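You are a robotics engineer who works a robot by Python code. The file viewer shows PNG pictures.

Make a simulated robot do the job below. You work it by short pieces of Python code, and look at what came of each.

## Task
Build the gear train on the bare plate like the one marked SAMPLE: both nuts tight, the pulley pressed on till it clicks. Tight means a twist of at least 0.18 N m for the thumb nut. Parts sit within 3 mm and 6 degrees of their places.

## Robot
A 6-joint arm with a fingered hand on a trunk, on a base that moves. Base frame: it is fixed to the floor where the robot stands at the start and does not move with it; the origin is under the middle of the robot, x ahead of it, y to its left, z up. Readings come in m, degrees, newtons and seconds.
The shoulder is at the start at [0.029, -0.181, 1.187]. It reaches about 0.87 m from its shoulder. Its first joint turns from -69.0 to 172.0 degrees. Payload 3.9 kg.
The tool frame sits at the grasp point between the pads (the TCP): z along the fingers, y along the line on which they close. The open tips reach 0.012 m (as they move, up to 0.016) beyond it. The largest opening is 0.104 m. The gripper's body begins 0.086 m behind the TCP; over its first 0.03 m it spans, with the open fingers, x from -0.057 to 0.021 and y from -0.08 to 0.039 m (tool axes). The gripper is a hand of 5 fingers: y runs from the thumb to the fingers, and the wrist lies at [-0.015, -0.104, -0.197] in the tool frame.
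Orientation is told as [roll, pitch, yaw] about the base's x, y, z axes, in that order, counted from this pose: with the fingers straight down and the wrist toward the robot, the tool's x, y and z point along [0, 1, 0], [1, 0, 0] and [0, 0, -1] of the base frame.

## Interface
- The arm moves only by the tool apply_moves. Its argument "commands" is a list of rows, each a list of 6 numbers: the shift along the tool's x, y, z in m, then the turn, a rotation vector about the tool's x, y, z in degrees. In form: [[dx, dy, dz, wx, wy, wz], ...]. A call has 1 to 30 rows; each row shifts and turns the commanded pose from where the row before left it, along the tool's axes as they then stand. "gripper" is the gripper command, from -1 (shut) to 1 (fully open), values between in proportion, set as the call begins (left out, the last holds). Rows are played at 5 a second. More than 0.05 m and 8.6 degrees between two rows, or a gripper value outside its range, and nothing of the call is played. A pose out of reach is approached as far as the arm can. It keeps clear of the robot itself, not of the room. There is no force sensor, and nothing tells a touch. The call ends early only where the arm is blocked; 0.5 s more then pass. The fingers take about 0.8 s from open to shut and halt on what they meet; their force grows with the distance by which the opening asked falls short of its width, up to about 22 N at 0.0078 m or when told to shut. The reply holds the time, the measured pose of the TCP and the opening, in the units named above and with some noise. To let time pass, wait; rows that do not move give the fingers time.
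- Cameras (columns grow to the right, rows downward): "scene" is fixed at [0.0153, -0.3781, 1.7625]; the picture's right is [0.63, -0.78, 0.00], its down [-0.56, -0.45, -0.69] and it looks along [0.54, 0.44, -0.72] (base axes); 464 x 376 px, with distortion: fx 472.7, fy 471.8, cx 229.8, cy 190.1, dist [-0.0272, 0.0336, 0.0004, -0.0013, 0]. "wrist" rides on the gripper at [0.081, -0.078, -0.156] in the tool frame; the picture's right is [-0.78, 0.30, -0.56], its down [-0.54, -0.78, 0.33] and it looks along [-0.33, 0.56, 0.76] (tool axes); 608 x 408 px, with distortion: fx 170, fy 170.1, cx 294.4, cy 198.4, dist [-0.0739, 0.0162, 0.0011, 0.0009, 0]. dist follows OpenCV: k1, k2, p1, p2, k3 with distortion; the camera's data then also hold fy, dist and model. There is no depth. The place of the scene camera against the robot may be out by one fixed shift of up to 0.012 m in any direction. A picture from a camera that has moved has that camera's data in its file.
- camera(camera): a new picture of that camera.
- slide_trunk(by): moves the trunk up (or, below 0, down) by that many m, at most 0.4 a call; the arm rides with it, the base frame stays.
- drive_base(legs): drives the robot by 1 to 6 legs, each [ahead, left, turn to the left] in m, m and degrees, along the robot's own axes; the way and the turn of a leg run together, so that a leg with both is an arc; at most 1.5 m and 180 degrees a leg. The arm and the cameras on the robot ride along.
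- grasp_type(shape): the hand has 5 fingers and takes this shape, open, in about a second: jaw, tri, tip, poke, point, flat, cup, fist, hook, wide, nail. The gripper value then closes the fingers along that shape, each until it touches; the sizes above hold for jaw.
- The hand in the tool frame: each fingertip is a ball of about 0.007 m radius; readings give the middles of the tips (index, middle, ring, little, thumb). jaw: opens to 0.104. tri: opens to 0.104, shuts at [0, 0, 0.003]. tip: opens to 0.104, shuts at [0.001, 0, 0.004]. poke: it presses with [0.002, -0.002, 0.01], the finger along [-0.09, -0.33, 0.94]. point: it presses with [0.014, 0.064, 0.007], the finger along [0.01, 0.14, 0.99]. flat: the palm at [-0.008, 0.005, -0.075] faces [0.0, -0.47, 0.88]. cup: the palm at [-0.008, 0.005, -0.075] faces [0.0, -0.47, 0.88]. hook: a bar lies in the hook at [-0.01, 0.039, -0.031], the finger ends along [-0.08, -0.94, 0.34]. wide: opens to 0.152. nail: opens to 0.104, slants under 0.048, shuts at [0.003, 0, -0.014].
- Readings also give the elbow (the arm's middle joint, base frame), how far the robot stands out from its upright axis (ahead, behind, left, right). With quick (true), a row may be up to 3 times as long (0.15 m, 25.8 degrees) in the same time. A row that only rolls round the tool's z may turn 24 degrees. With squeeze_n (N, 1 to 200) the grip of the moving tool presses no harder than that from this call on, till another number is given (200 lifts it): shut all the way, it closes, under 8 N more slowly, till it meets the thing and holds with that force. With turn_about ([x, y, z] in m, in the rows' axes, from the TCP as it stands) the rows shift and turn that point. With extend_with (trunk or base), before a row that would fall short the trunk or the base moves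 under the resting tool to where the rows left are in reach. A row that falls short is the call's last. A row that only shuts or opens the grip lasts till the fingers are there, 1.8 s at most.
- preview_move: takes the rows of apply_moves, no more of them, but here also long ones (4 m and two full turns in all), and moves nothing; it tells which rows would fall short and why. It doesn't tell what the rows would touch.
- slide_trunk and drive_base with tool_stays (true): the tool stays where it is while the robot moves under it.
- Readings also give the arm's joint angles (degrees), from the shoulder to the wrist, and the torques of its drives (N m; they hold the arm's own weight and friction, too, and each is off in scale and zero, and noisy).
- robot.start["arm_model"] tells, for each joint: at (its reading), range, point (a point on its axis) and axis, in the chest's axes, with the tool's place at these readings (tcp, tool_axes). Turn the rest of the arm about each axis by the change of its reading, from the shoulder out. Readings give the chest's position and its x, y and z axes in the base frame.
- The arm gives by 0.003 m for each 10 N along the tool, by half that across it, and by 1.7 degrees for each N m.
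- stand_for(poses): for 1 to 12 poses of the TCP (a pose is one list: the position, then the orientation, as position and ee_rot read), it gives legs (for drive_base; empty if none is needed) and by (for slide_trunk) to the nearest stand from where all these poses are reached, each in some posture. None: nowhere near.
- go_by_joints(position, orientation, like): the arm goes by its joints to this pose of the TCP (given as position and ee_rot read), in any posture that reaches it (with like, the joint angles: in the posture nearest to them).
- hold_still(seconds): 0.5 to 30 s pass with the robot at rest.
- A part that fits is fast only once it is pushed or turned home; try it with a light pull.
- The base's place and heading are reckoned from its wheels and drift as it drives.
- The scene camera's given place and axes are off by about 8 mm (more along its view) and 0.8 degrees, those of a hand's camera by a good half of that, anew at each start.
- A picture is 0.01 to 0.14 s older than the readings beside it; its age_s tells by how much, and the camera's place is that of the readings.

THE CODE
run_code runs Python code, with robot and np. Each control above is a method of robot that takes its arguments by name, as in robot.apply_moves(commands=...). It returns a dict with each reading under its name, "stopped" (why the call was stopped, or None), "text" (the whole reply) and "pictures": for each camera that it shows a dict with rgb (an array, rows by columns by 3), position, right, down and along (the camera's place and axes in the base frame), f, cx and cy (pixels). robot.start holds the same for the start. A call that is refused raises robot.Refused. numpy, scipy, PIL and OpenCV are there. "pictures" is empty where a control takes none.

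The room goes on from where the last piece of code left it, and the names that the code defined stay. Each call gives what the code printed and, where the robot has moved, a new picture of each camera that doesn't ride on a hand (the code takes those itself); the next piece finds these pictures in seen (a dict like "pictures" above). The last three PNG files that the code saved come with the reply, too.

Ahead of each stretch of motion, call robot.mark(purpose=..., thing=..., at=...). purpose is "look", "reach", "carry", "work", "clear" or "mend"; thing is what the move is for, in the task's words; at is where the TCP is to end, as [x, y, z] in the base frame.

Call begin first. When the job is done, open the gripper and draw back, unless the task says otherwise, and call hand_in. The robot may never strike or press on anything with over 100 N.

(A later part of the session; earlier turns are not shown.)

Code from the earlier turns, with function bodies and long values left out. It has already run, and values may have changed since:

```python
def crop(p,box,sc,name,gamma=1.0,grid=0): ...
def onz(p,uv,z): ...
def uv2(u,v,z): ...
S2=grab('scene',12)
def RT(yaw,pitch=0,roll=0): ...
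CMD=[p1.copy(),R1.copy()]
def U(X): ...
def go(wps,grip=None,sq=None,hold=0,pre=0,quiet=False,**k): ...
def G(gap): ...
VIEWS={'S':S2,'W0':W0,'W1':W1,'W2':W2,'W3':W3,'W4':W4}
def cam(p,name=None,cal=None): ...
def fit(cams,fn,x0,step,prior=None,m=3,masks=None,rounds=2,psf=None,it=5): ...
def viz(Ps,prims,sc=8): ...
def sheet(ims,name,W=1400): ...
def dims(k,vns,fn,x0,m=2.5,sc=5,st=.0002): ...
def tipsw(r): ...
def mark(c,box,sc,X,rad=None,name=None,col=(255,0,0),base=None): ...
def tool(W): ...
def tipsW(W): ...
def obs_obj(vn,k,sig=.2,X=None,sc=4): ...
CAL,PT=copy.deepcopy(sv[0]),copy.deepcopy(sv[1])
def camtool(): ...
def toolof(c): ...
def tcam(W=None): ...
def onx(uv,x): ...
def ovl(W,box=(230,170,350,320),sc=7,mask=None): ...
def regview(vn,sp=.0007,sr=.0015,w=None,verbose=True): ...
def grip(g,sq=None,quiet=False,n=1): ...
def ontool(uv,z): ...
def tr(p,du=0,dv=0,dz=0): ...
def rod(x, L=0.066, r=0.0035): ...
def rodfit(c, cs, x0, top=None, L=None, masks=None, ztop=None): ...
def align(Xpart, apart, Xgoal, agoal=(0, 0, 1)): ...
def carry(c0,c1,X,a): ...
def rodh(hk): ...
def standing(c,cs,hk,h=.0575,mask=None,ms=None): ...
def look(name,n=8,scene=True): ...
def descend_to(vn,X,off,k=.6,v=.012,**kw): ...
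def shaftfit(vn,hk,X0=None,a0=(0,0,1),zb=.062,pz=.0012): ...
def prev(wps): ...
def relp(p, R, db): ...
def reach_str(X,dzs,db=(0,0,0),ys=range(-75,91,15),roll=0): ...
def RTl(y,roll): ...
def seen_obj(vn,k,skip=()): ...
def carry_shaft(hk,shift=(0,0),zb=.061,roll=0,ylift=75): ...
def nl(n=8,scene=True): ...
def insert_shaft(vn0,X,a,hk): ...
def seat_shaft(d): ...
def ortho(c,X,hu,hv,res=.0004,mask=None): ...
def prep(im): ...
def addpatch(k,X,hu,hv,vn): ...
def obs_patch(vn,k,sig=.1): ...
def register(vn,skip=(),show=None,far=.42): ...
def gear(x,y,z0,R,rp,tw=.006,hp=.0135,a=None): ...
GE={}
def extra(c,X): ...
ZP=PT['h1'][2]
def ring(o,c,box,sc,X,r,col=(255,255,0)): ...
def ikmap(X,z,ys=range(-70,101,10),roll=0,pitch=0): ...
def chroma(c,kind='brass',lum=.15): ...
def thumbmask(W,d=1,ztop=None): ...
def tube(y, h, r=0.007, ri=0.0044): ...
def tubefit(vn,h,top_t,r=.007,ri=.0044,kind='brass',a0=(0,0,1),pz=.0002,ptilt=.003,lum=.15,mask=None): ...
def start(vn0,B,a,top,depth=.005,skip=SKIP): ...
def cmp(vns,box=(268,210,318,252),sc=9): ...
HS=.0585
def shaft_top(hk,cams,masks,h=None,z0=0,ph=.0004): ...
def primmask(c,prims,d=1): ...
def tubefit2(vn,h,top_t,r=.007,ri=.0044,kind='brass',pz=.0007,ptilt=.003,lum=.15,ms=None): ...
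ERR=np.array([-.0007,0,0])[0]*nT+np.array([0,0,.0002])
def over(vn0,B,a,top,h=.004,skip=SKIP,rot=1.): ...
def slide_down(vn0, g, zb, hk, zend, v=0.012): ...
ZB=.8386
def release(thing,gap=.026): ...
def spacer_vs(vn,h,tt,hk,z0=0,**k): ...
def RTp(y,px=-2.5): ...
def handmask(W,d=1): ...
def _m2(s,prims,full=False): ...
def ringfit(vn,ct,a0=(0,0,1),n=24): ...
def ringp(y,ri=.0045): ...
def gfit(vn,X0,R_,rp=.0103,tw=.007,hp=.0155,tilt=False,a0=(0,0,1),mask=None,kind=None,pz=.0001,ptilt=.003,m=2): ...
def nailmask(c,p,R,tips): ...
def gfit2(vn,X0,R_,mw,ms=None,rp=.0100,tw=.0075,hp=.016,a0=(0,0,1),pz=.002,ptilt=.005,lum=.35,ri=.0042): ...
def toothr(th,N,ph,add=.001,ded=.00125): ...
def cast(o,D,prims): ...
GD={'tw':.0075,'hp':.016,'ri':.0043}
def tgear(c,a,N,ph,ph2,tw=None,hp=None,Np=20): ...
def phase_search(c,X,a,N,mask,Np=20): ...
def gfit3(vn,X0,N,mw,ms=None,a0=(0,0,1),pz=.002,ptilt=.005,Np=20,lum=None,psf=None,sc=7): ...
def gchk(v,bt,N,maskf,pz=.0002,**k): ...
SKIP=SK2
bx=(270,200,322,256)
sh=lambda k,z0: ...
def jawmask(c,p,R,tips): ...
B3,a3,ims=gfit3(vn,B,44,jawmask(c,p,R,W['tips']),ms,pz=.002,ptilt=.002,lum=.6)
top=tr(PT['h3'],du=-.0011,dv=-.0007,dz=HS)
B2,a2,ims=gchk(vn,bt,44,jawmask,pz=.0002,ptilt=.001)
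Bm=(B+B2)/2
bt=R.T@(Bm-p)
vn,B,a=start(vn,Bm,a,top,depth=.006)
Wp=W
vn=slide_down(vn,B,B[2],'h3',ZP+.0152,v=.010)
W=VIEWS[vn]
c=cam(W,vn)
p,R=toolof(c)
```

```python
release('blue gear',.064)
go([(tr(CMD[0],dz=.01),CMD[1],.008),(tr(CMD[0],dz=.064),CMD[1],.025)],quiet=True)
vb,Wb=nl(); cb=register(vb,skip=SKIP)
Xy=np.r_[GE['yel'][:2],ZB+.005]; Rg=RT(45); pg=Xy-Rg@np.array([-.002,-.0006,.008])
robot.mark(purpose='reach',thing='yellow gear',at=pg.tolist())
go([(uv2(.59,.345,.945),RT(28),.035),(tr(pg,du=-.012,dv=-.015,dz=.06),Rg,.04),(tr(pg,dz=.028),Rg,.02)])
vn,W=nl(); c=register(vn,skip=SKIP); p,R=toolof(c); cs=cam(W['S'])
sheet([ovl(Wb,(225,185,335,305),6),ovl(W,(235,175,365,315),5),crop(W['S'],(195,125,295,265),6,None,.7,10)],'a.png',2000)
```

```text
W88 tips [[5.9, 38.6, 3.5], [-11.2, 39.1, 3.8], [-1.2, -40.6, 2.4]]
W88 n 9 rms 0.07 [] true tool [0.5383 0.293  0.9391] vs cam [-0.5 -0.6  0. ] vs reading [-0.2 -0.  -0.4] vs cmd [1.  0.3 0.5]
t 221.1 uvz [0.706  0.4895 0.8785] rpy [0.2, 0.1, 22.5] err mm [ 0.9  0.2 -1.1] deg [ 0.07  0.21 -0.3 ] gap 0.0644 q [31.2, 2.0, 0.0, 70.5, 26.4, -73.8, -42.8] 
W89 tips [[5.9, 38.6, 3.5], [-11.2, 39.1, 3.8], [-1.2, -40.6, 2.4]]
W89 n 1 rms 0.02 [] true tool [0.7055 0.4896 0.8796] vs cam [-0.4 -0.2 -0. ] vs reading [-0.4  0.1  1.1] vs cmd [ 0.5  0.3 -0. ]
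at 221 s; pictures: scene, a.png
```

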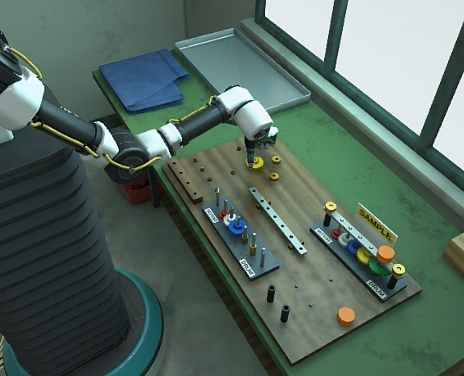

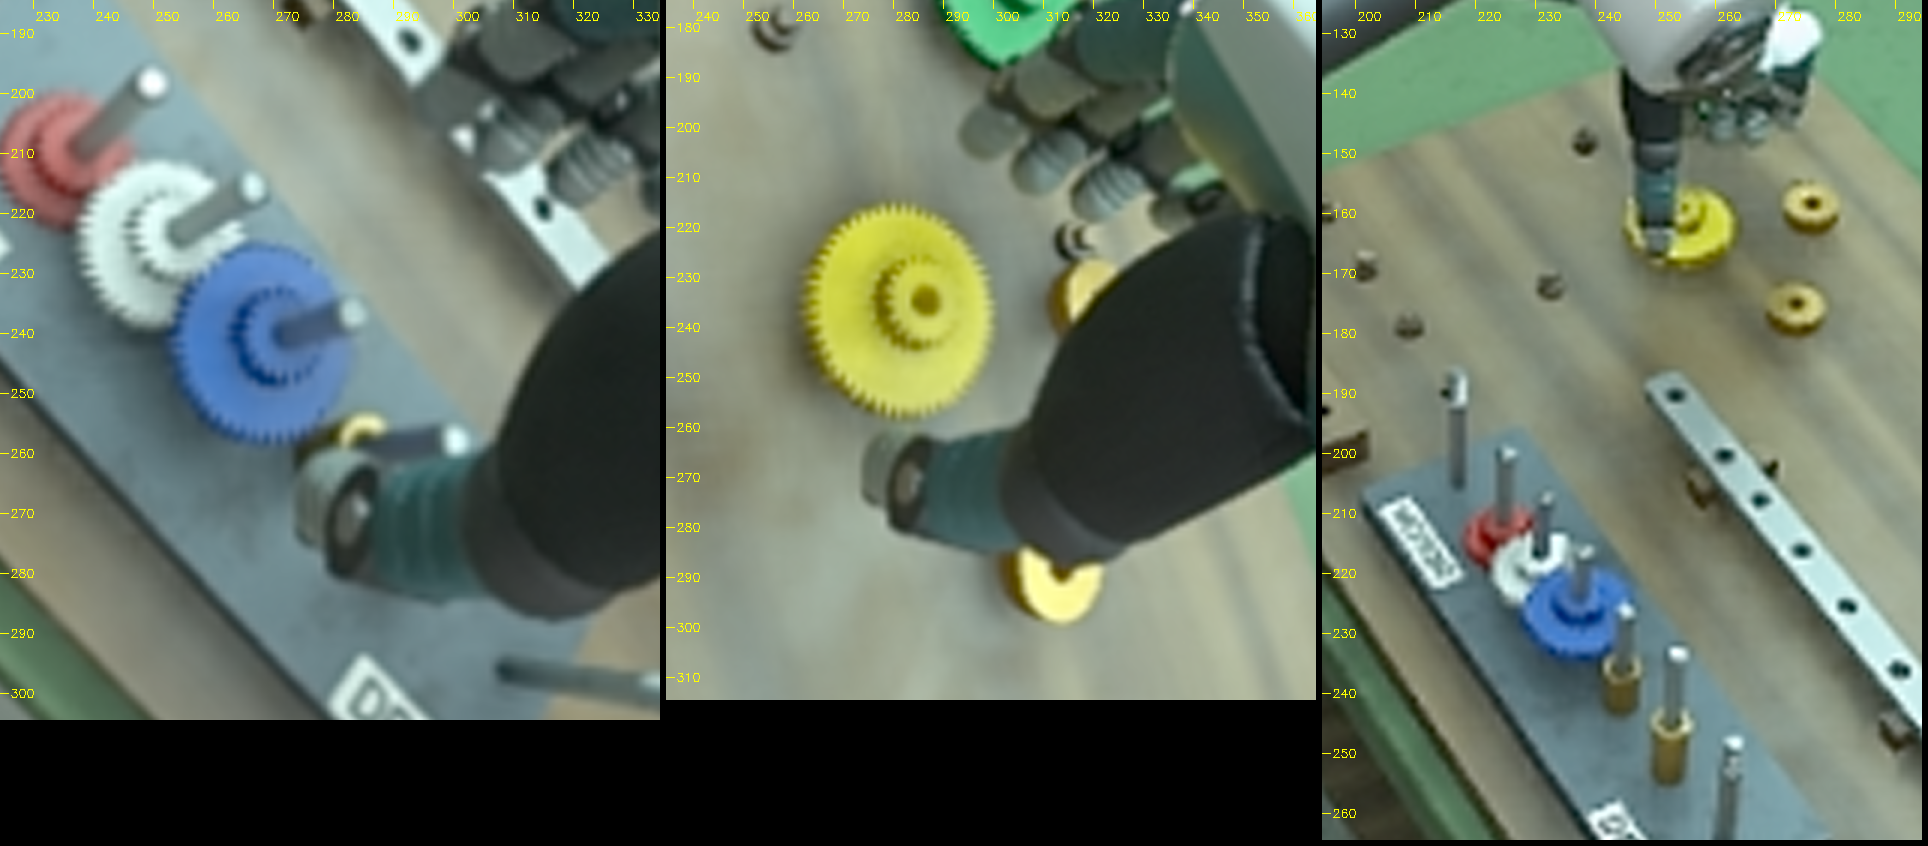

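```python
ms=np.zeros(W['S']['rgb'].shape[:2],bool); ms[140:170,245:255]=True
X,a_,ims=gfit3(vn,Xy,50,thumbmask(W),ms,pz=.002,ptilt=.001,lum=.6); print(U(X),(X[2]-ZB)*1e3)
pe=onz(c,np.array([314.5,222.5]),ZB+.003)[0]; print('peg',U(pe),(R.T@(pe-X)*1e3).round(1))
csb=cam(Wb['S'])
Xb_,ab_,i2=gfit3(vb,tr(PT['h3'],dz=.015),44,primmask(cb,[sh('h3',.031),dict(c=PT['h4'],z0=0,z1=.0225,r=.008)],0)|thumbmask(Wb),primmask(csb,[sh('h3',.031),sh('h4',.0),dict(c=PT['h4'],z0=0,z1=.0225,r=.008)],0),pz=.003,ptilt=.001,lum=.6); print('blue',(U(Xb_-PT['h3'])*1e3).round(1))
sheet(ims+i2+[crop(W['rgb'],(300,205,340,245),12,None,.8,10)],'a.png',1600)
```

```text
gear base in tool [-2.5 -0.2 35.7] axis [0.0052 0.018  0.9998] in tool [ 0.012  0.017 -1.   ] sd [0.11 0.08 0.15 0.14 0.14] [7.1 6.8]
[0.7072 0.4878 0.8438] 5.214189705612826
peg [0.773  0.489  0.8416] [-45.5  47.6   2.1]
gear base in tool [-2.2 -2.  70.5] axis [-0.0096 -0.0235  0.9997] in tool [-0.013 -0.018 -1.   ] sd [0.13 0.15 0.2  0.27 0.3 ] [6.2 8.8]
blue [ 0.7  0.2 16.4]
at 221 s; pictures: a.png
```

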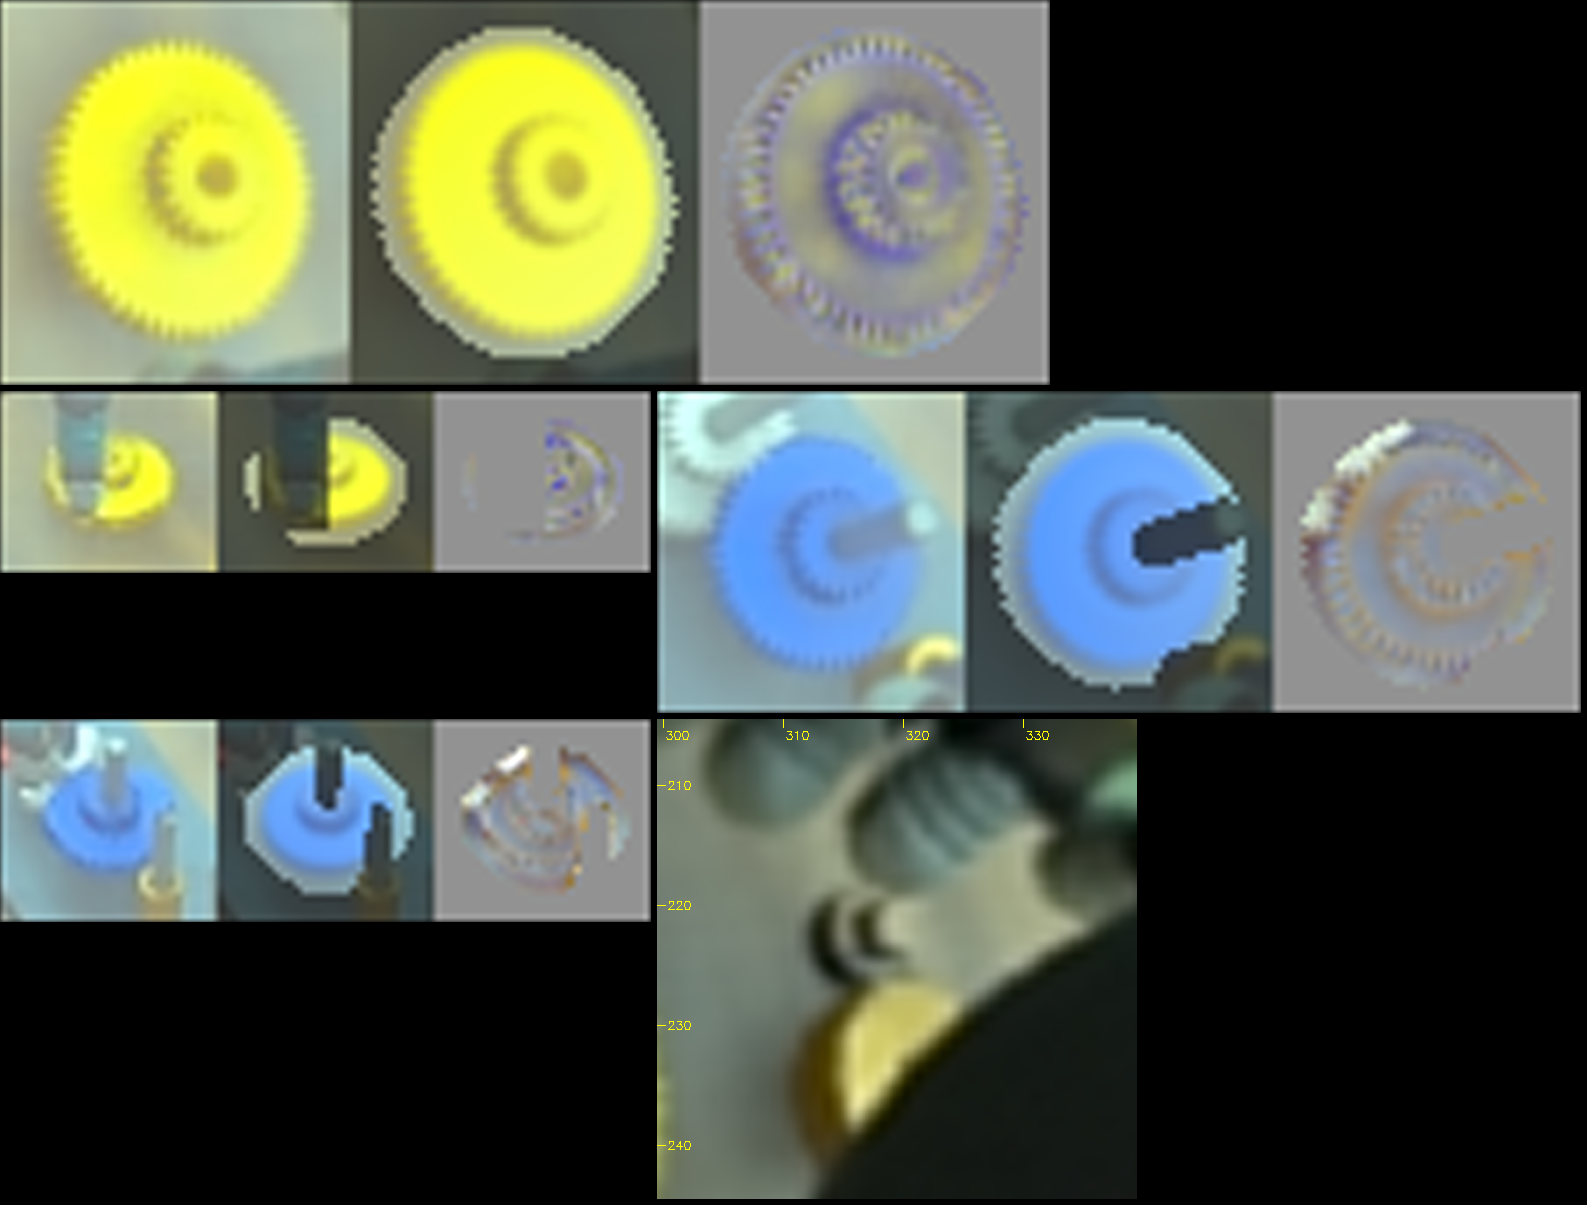

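```python
s0=robot.start['pictures']['scene']; 
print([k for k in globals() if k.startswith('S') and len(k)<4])
sheet([crop(s0,(170,120,340,370),4,None,.7,10),crop(W['S'],(170,120,340,370),4,None,.7,10),crop(S2,(170,120,340,370),4,None,.7,10)],'a.png',2100)
```

```text
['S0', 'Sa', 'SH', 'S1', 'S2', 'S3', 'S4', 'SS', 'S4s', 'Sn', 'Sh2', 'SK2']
at 221 s; pictures: none, as the robot has not moved
```

```python
sheet([crop(s0,(170,120,340,370),4,None,.7,10),crop(W['S'],(170,120,340,370),4,None,.7,10)],'b.png',1500)
```

```text
at 221 s; pictures: b.png
```

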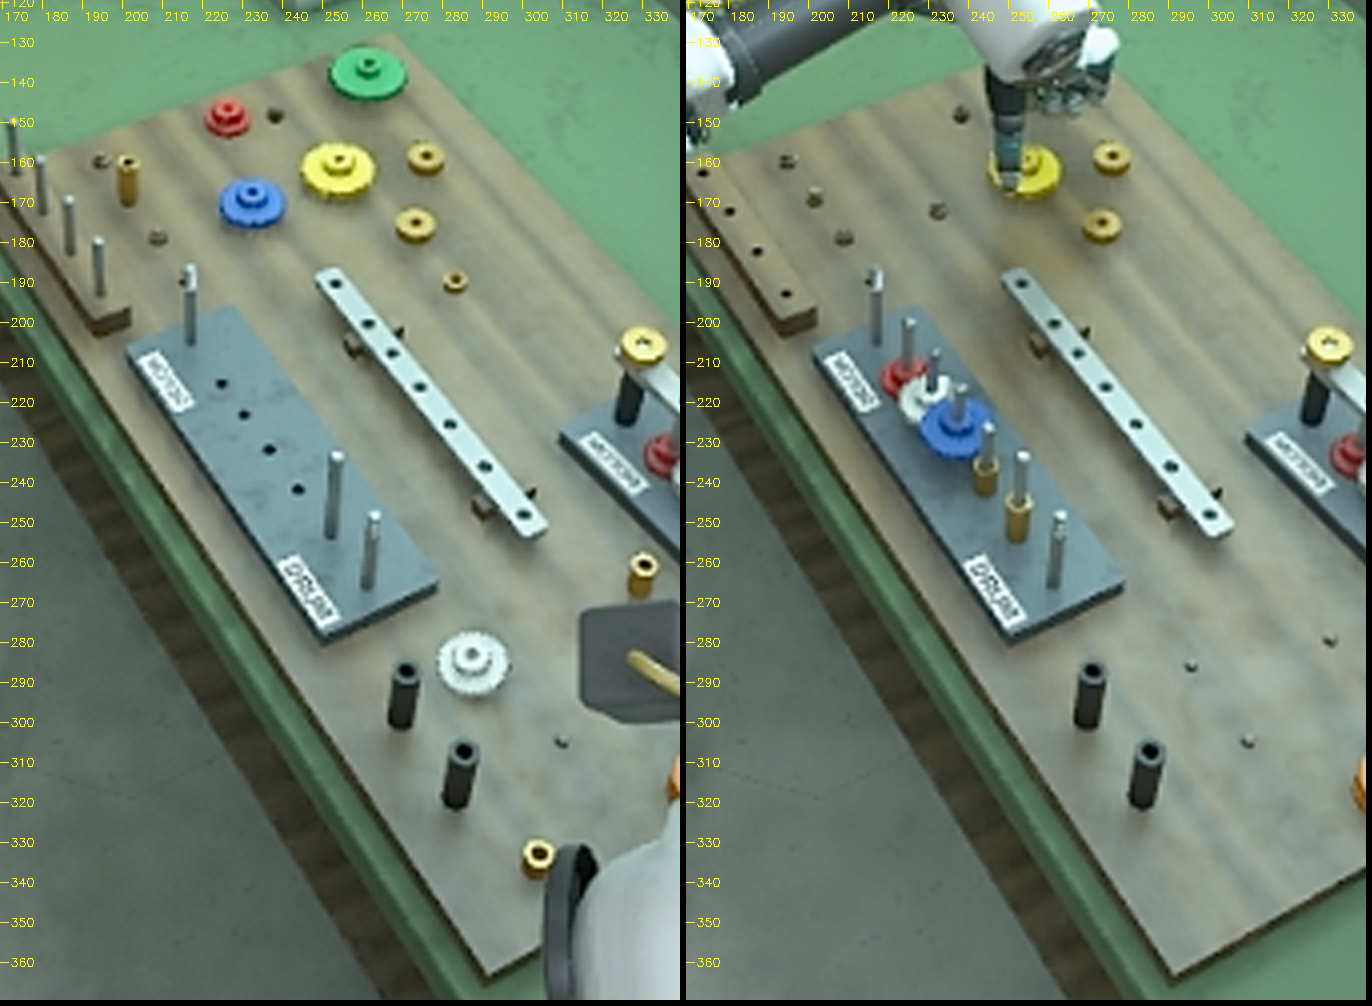

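```python
descend_to(vn,X,(-.002,-.0006,.008),k=.6,v=.012)
vn,W=nl(4,False); c=register(vn,skip=SKIP); p,R=toolof(c); bt=R.T@(X-p); print('gear in tool',(bt*1e3).round(1),W['tq'])
assert abs(bt[0]+.002)<.003 and abs(bt[1])<.003 and .006<bt[2]<.0095
grip(G(.041),5)
robot.mark(purpose='carry',thing='yellow gear',at=tr(PT['h4'],dz=.03).tolist())
go([(tr(CMD[0],dz=.008),CMD[1],.005),(tr(CMD[0],dz=.03),CMD[1],.012)])
vn,W=nl(); c=register(vn,skip=SKIP); p,R=toolof(c)
B,a,ims=gchk(vn,bt,50,jawmask,pz=.0004,ptilt=.002)
sheet([ovl(W,(245,175,355,295),6)]+ims,'a.png',1900)
```

```text
t 222.6 uvz [0.7066 0.4894 0.8524] rpy [0.1, 0.1, 22.6] err mm [ 0.7 -0.1  0.6] deg [ 0.    0.14 -0.2 ] gap 0.0644 q [31.4, 2.0, 0.0, 65.1, 27.2, -69.2, -45.2] 
W90 tips [[5.9, 38.6, 3.5], [-11.2, 39.1, 3.8], [-1.2, -40.6, 2.4]]
W90 n 1 rms 0.03 [] true tool [0.7056 0.4895 0.8523] vs cam [ 0.2  0.9 -0.5] vs reading [-1.   0.2 -0.1] vs cmd [-0.3  0.   0.5]
gear in tool [-2.3 -0.1  8.5] [12.67, 1.42, 1.66, 6.86, -0.21, 0.75, -0.02]
t 223.7 uvz [0.707  0.489  0.8525] rpy [0.0, 0.0, 22.5] err mm [ 1.1 -0.5  0.7] deg [ 0.   0.  -0.3] gap 0.0443 q [31.4, 2.1, 0.0, 65.1, 27.2, -69.2, -45.2] 
t 225.2 uvz [0.7065 0.4887 0.8834] rpy [0.0, 0.0, 22.5] err mm [ 0.7 -0.8  1.6] deg [ 0.   0.  -0.3] gap 0.0438 q [31.3, 2.1, 0.0, 70.9, 26.4, -74.3, -42.6] 
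W91 tips [[6.1, 30.1, 3.3], [-11.6, 29.8, 4.3], [0.3, -29.4, 2.8]]
W91 n 1 rms 0.03 [] true tool [0.7062 0.489  0.8828] vs cam [-0.5  0.2 -0.3] vs reading [-0.3  0.3 -0.6] vs cmd [ 0.3 -0.4  0.9]
gear base in tool [-1.9 -0.   8.1] axis [0.0044 0.0373 0.9993] in tool [ 0.027  0.03  -0.999] sd [0.2  0.14 0.22 0.25 0.25] [9.7]
at 225 s; pictures: scene, a.png
```

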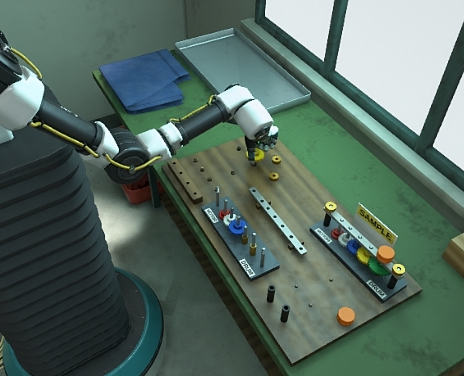

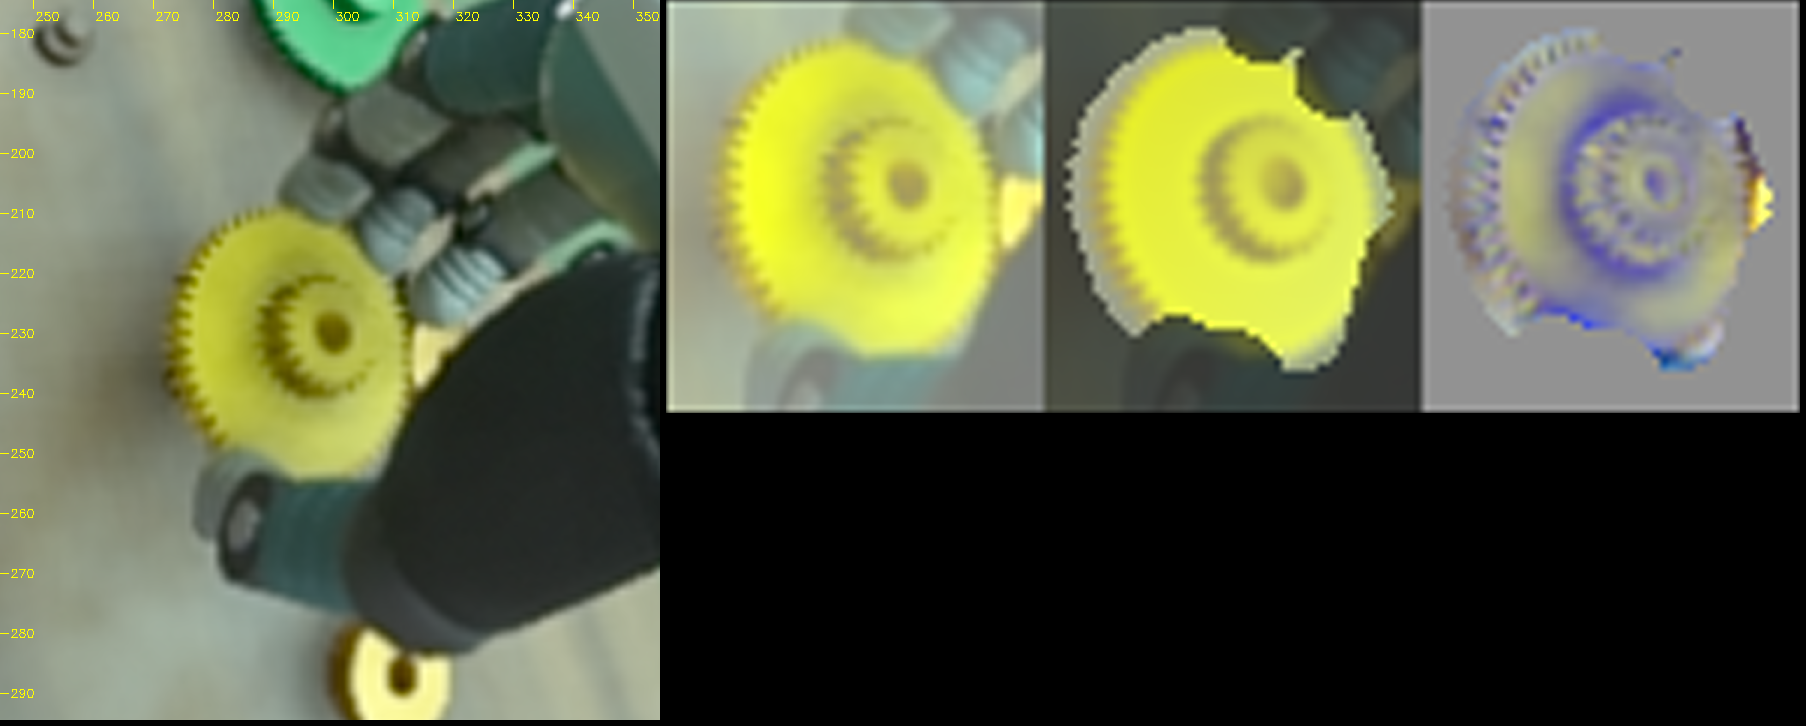

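```python
bt=R.T@(B-p)
top,i2=shaft_top('h4',[cb],[thumbmask(Wb)],z0=.03)
t_=onz(cb,np.array([300.3,257.8]),ZP+HS)[0]; print('by eye',(U(t_-PT['h4'])*1e3).round(1))
top=(top+t_)/2
Rg=RT(20); ph=tr(top,dz=.005)-Rg@bt-ERR
go([(uv2(.68,.45,.922),RT(42),.025),(tr(ph,du=.03,dv=.03,dz=.025),RT(24),.04),(tr(ph,dz=.012),Rg,.015),(ph,Rg,.006)])
vn,W=nl(); c=register(vn,skip=SKIP); p,R=toolof(c); cs=cam(W['S'])
B,a,ims=gchk(vn,bt,50,jawmask,pz=.0003,ptilt=.001)
print('pred vs top',(U(p+R@bt-top)*1e3).round(2),'fit vs top',(U(B-top)*1e3).round(2))
sheet([ovl(W,(245,175,355,295),6),crop(W['S'],(210,190,275,260),9,None,.7,10)]+ims+i2,'a.png',1600)
```

```text
h4 foot [0. 0.] top [ 1.3 -0.7 58.7] sd [0.26 0.29 0.26 0.39 0.36] rms [5.8]
by eye [ 1.  -0.1 58.5]
t 228.8 uvz [0.5373 0.2561 0.9244] rpy [0.2, -0.2, -2.1] err mm [ 0.1 -0.8  0.7] deg [ 0.26 -0.12  0.1 ] gap 0.0442 q [-14.6, 54.5, 0.0, 112.5, 50.6, -51.9, 2.4] 
W92 tips [[6.1, 30.1, 3.3], [-11.6, 29.8, 4.3], [0.9, -28.7, 3.3]]
W92 n 10 rms 0.15 [] true tool [0.5372 0.2573 0.9247] vs cam [ 0.1 -0.1 -0.5] vs reading [-0.1  1.2  0.3] vs cmd [0.  0.4 1. ]
gear base in tool [-1.8 -0.3  8. ] axis [0.0291 0.0117 0.9995] in tool [ 0.006  0.034 -0.999] sd [0.17 0.18 0.2  0.26 0.25] [10.6]
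pred vs top [0.73 0.41 5.82] fit vs top [0.49 0.33 5.93]
at 229 s; pictures: scene, a.png
```

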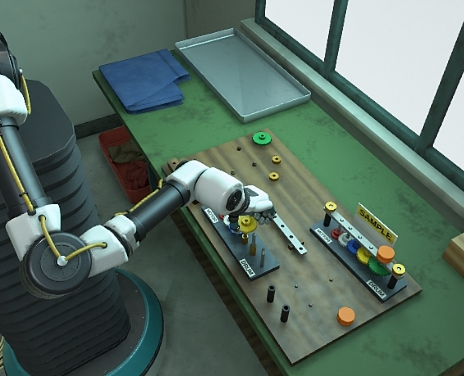

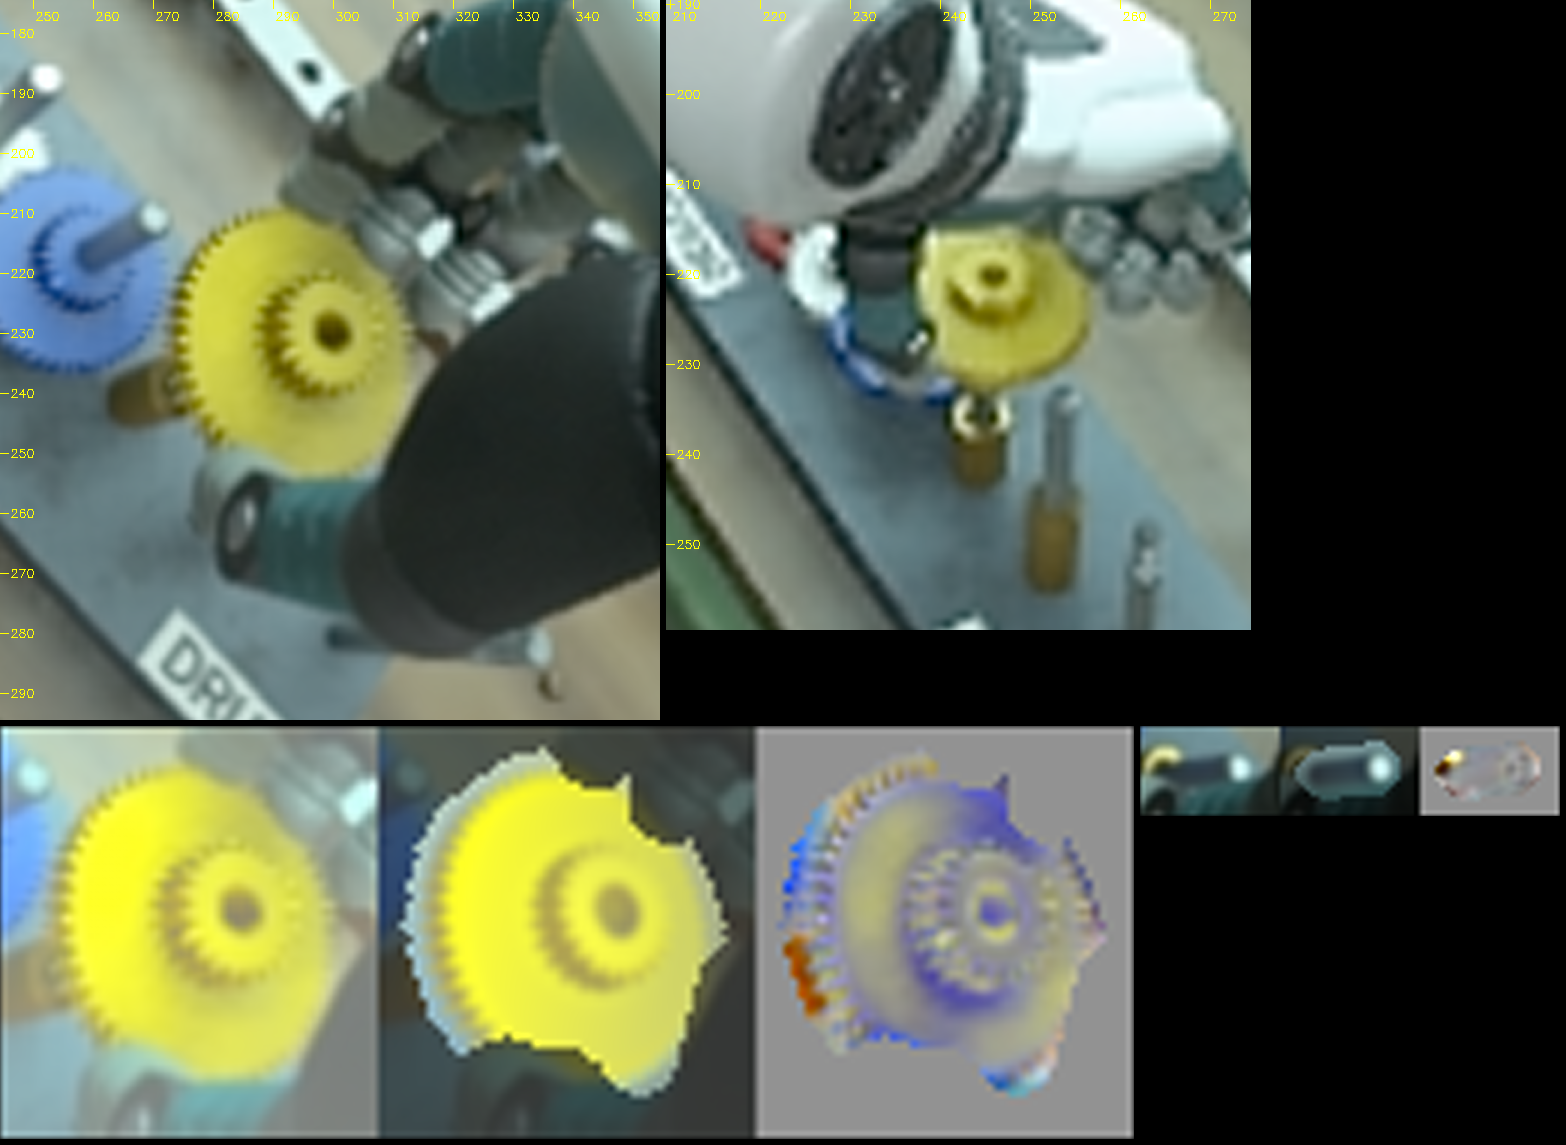

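```python
def borepx(W,u0,r=5.5):
    im=W['rgb'].sum(2); yy,xx=np.mgrid[:im.shape[0],:im.shape[1]]; u=np.array(u0,float)
    for _ in range(4):
        m=(xx-u[0])**2+(yy-u[1])**2<r*r; ring_=m&((xx-u[0])**2+(yy-u[1])**2>(r-1.2)**2); w=np.clip(np.median(im[ring_])*.9-im,0,None)*m; u=np.array([(w*xx).sum(),(w*yy).sum()])/w.sum()
    return u
Bm=(B+p+R@bt)/2; bt=R.T@(Bm-p); Wp=W; u0=borepx(Wp,(299.8,229.8))
vn,B,a=start(vn,Bm,a,top,depth=.006)
W=VIEWS[vn]; c=cam(W,vn); p,R=toolof(c); u1=borepx(W,u0); print(W['tq'],Wp['tq'],u0,u1)
ok=np.linalg.norm(u1-u0)<1.5 and (B-top)[2]<-.004
if ok:
    vn=slide_down(vn,B,B[2],'h4',ZP+.0225,v=.010)
    W=VIEWS[vn]; c=cam(W,vn); p,R=toolof(c); print('pred base',(U(p+R@bt-PT['h4'])*1e3).round(1),W['tq'])
sheet([ovl(W,(255,175,345,300),6),crop(W['rgb'],bx,10,None,.8,10),crop(128+2*(W['rgb']-Wp['rgb']),bx,10,None,1.,10)],'a.png',1700)
```

```text
t 230.5 uvz [0.5387 0.2567 0.9124] rpy [0.2, -0.2, -2.1] err mm [2.1 0.1 0.6] deg [ 0.26 -0.12  0.1 ] gap 0.0442 q [-13.7, 51.6, 0.0, 110.7, 49.8, -52.4, -0.2] 
W93 tips [[6.1, 30.1, 3.3], [-11.6, 29.8, 4.3], [0.9, -28.7, 3.3]]
W93 n 10 rms 0.09 [] true tool [0.5372 0.2569 0.9118] vs cam [-0.7  0.7  0.2] vs reading [-1.4  0.3 -0.6] vs cmd [ 0.7  0.4 -0. ]
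pred vs top [ 0.67  0.01 -7.06] [0.0302 0.0109 0.9995]
[5.03, 10.85, 1.95, 4.02, -0.99, 0.86, -0.01] [4.96, 10.48, 1.95, 3.98, -1.05, 0.83, -0.12] [299.9808 229.9483] [299.975  229.9414]
off axis [ 1.8 -0.4] down 29.1
t 232.0 uvz [0.5371 0.2574 0.8844] rpy [0.2, -0.2, -2.1] err mm [2.  0.5 1.6] deg [ 0.26 -0.12  0.1 ] gap 0.0441 q [-12.4, 46.3, 0.0, 106.9, 48.1, -52.4, -5.2] 
W94 tips [[6.1, 30.1, 3.3], [-11.6, 29.8, 4.3], [0.3, -28.4, 3.7]]
W94 n 9 rms 0.08 [] true tool [0.5362 0.2574 0.8838] vs cam [ 0.8 -0.5  1.1] vs reading [-0.9  0.  -0.6] vs cmd [1.1 0.5 1. ]
pred base [ 0.8  0.1 23.5] [3.95, 9.65, 2.04, 4.07, -1.04, 0.92, -0.07]
at 232 s; pictures: scene, a.png
```

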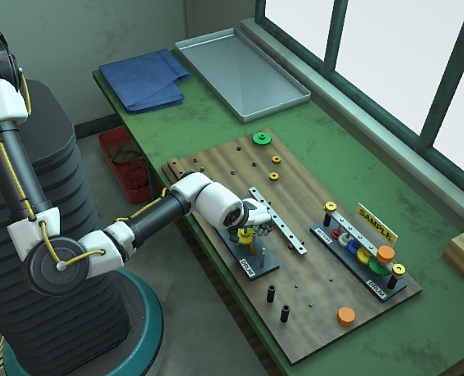

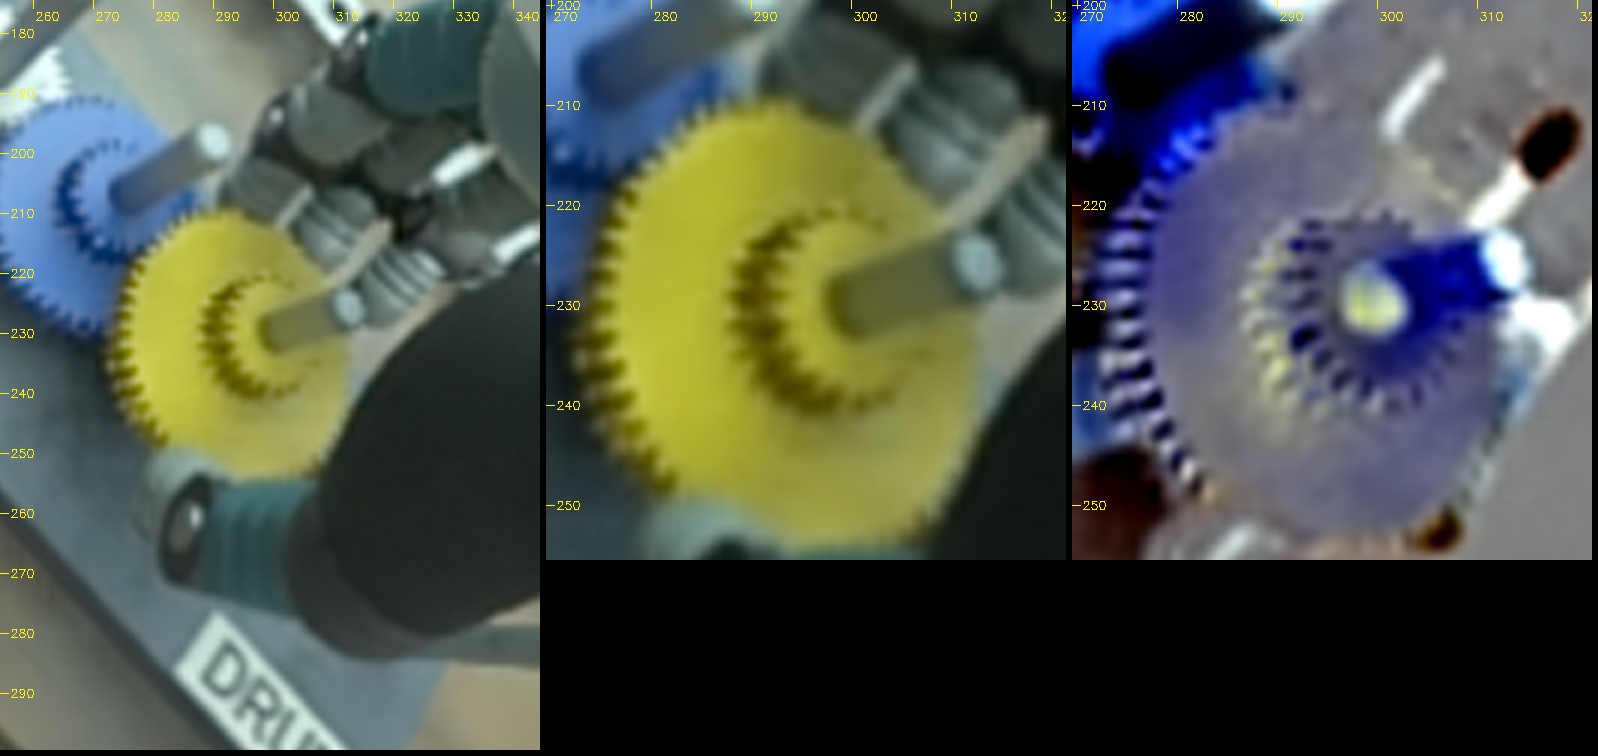

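```python
release('yellow gear',.070)
go([(tr(CMD[0],dz=.01),CMD[1],.008),(tr(CMD[0],dz=.060),CMD[1],.025)],quiet=True)
vb,Wb=nl(); cb=register(vb,skip=SKIP)
Xg=np.r_[GE['green'][:2],ZB+.005]; Rg=RT(15); pg=Xg-Rg@np.array([-.002,-.0006,.008])
robot.mark(purpose='reach',thing='green gear',at=pg.tolist())
go([(uv2(.60,.32,.948),RT(19),.035),(tr(pg,du=-.02,dv=-.025,dz=.06),Rg,.04),(tr(pg,dz=.028),Rg,.02)])
vn,W=nl(); c=register(vn,skip=SKIP); p,R=toolof(c); cs=cam(W['S'])
sheet([ovl(Wb,(215,175,335,305),5),ovl(W,(235,175,365,315),5),crop(W['S'],(195,115,295,265),5,None,.7,10)],'a.png',1900)
```

```text
W95 tips [[6.1, 41.7, 4.0], [-10.5, 42.1, 2.9], [0.1, -42.9, 2.4]]
W95 n 10 rms 0.13 [] true tool [0.5352 0.2576 0.9429] vs cam [-0.2  0.  -0.4] vs reading [ 1.2 -1.  -0.7] vs cmd [0.1 0.8 0.2]
t 238.1 uvz [0.7818 0.568  0.8798] rpy [0.2, 0.1, -7.1] err mm [2.  0.  0.2] deg [0.17 0.15 0.1 ] gap 0.0685 q [44.2, -10.5, 0.0, 42.3, -4.6, -50.1, -4.7] 
W96 tips [[6.1, 41.7, 4.0], [-10.5, 42.1, 2.9], [0.1, -42.9, 2.4]]
at 238 s; pictures: scene, a.png
```

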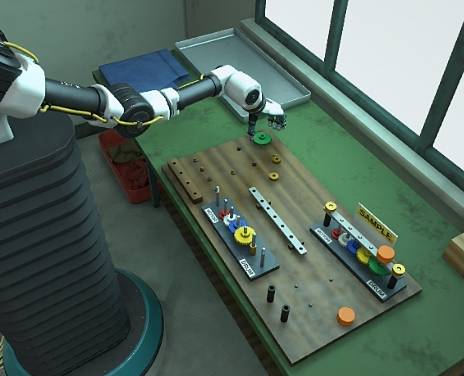

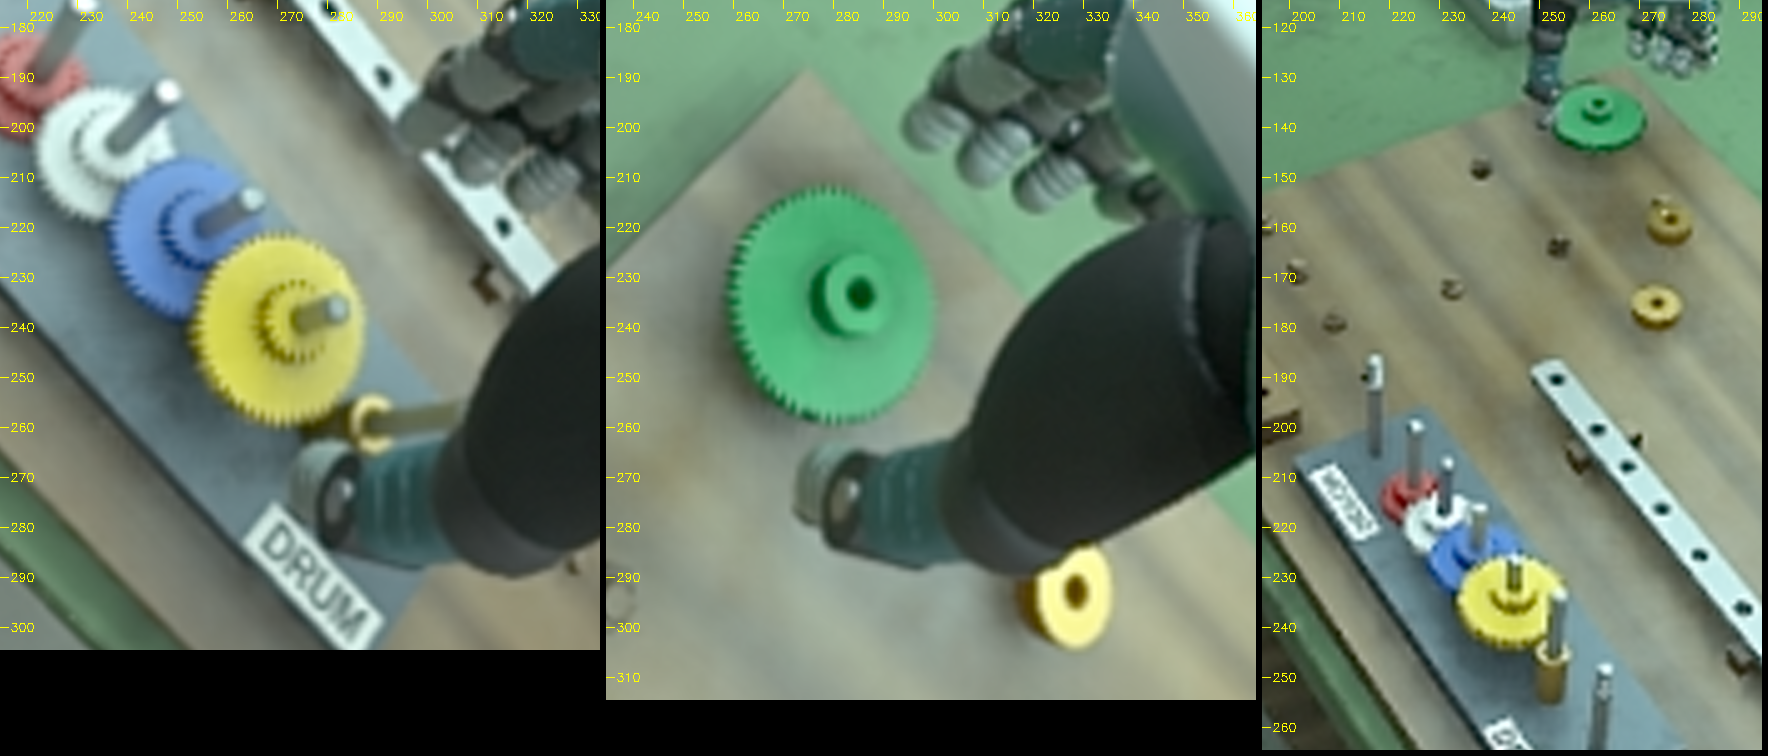

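```python
ms=np.zeros(W['S']['rgb'].shape[:2],bool); ms[120:142,246:254]=True
def ggear(c_,a_,ph,rh,hp): return [dict(c=np.array(c_),a=a_,z0=0,z1=.006,r=.029,N=56,ph=ph,reg=.5),dict(c=np.array(c_),a=a_,z0=.006,z1=hp,r=rh,ri=GD['ri'])]
def greenfit(v,X0,mw,ms=None,pz=.002,pt=.001,free=False):
    W_=VIEWS[v]; c_=cam(W_,v); cams=[chroma(x,'c',.6) for x in [c_]+([cam(W_['S'])] if ms is not None else [])]
    f0=lambda y:gear(y[0],y[1],y[2],.028,y[5],.006,y[6],a=(y[3]*40,y[4]*40,1)); e=.002 if free else 1e-5
    y,s_,Ps,rms=fit(cams,f0,[*X0,0,0,GRH[0],GRH[1]],[.0002]*3+[.0003]*2+[.0002]*2,masks=[mw,ms],prior=[.004,.004,pz,pt,pt,e,e],rounds=3,m=2)
    a_=np.r_[y[3:5]*40,1]; a_/=np.linalg.norm(a_); p_,R_=toolof(c_)
    print('green in tool',(R_.T@(y[:3]-p_)*1e3).round(1),'axis',U(a_),'hub',(y[5:]*1e3).round(1),'sd',(s_*1e3).round(2),rms.round(1)); return y[:3],a_,viz(Ps,f0(y),6),y
GRH=[.0094,.014]
X,a_,ims,y=greenfit(vn,Xg,thumbmask(W),ms,free=True); print(U(X),(X[2]-ZB)*1e3)
csb=cam(Wb['S'])
Xb_,ab_,i2=gfit3(vb,tr(PT['h4'],dz=.0225),50,primmask(cb,[sh('h4',.0385)],0)|thumbmask(Wb),primmask(csb,[sh('h4',.0385),dict(c=np.r_[PT['drumtop'][:2],ZP],z0=0,z1=.075,r=.0042),dict(c=np.r_[PT['drumtop'][:2],ZP],z0=0,z1=.03,r=.008)],0),pz=.003,ptilt=.001,lum=.6); print('yellow',(U(Xb_-PT['h4'])*1e3).round(1))
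sheet(ims+i2,'a.png',1600)
```

```text
green in tool [-0.9  1.1 37. ] axis [ 0.0351 -0.0174  0.9992] hub [10.6 15.5] sd [0.12 0.14 0.24 0.16 0.17 0.17 0.28] [5.2 6.1]
[0.7835 0.5674 0.8429] 4.320369254959711
gear base in tool [-3.2  0.6 66.6] axis [-0.0373 -0.0293  0.9989] in tool [-0.008 -0.042 -0.999] sd [0.11 0.11 0.17 0.22 0.25] [ 9.6 10.8]
yellow [ 1.  -0.3 24.1]
at 238 s; pictures: a.png
```

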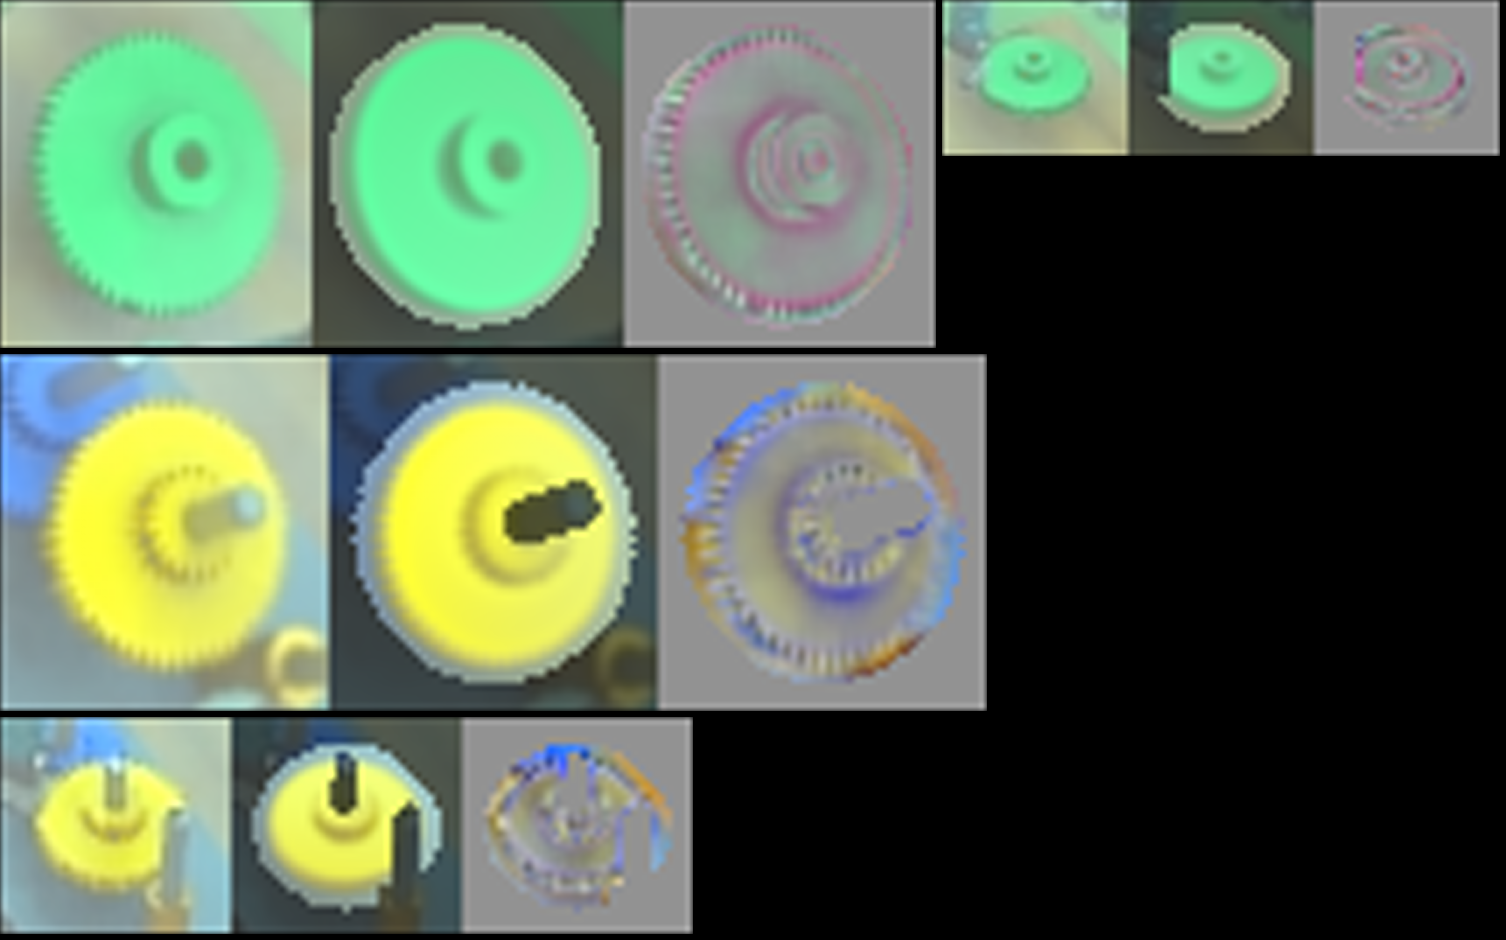

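```python
GRH=[.010,.015]
X[2]=ZB+.0047
descend_to(vn,X,(-.002,-.0006,.008),k=.6,v=.012)
vn,W=nl(4,False); c=cam(W,vn); p,R=toolof(c); X2,a_,ims,y=greenfit(vn,X,thumbmask(W),pz=.0008); bt=R.T@(X2-p); print('gear in tool',(bt*1e3).round(1),W['tq'])
assert abs(bt[0]+.002)<.003 and abs(bt[1])<.003 and .006<bt[2]<.0095
grip(G(.047),5)
robot.mark(purpose='carry',thing='green gear',at=np.r_[PT['drumtop'][:2],ZP+.039].tolist())
go([(tr(CMD[0],dz=.008),CMD[1],.005),(tr(CMD[0],dz=.03),CMD[1],.012)])
vn,W=nl(); c=cam(W,vn); p,R=toolof(c)
B,a,ims,y=greenfit(vn,p+R@bt,jawmask(c,p,R,W['tips']),pz=.0005)
sheet([ovl(W,(245,175,355,295),6)]+ims,'a.png',1900)
```

```text
t 239.3 uvz [0.7832 0.568  0.8517] rpy [0.2, 0.1, -7.1] err mm [ 1.1 -1.5  0.6] deg [0.17 0.15 0.1 ] gap 0.0685 q [47.1, -10.0, 0.0, 31.6, -4.4, -42.2, -4.0] 
W97 tips [[6.1, 41.7, 4.0], [-10.5, 42.1, 2.9], [0.1, -42.9, 2.4]]
green in tool [-0.9 -0.4  9.2] axis [ 0.0345 -0.0097  0.9994] hub [10. 15.] sd [0.15 0.22 0.32 0.18 0.2  0.01 0.01] [5.7]
gear in tool [-0.9 -0.4  9.2] [13.81, -1.61, 1.93, 6.69, -0.9, 0.86, -0.01]
t 240.8 uvz [0.7831 0.568  0.8514] rpy [0.2, 0.1, -7.1] err mm [ 1.  -1.5  0.3] deg [0.17 0.15 0.1 ] gap 0.0491 q [47.0, -10.0, 0.0, 31.7, -4.4, -42.2, -4.0] 
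t 242.2 uvz [0.7837 0.5682 0.8812] rpy [0.2, 0.1, -7.1] err mm [ 1.6 -1.3  0.1] deg [0.17 0.15 0.1 ] gap 0.0483 q [44.4, -10.6, 0.0, 42.3, -4.7, -50.3, -4.6] 
W98 tips [[6.0, 30.5, 2.9], [-11.6, 28.8, 3.8], [-0.5, -33.6, 3.6]]
green in tool [-1.2  0.2  9.3] axis [ 0.0051 -0.0156  0.9999] hub [10. 15.] sd [0.18 0.2  0.29 0.24 0.22 0.01 0.01] [5.7]
at 242 s; pictures: scene, a.png
```

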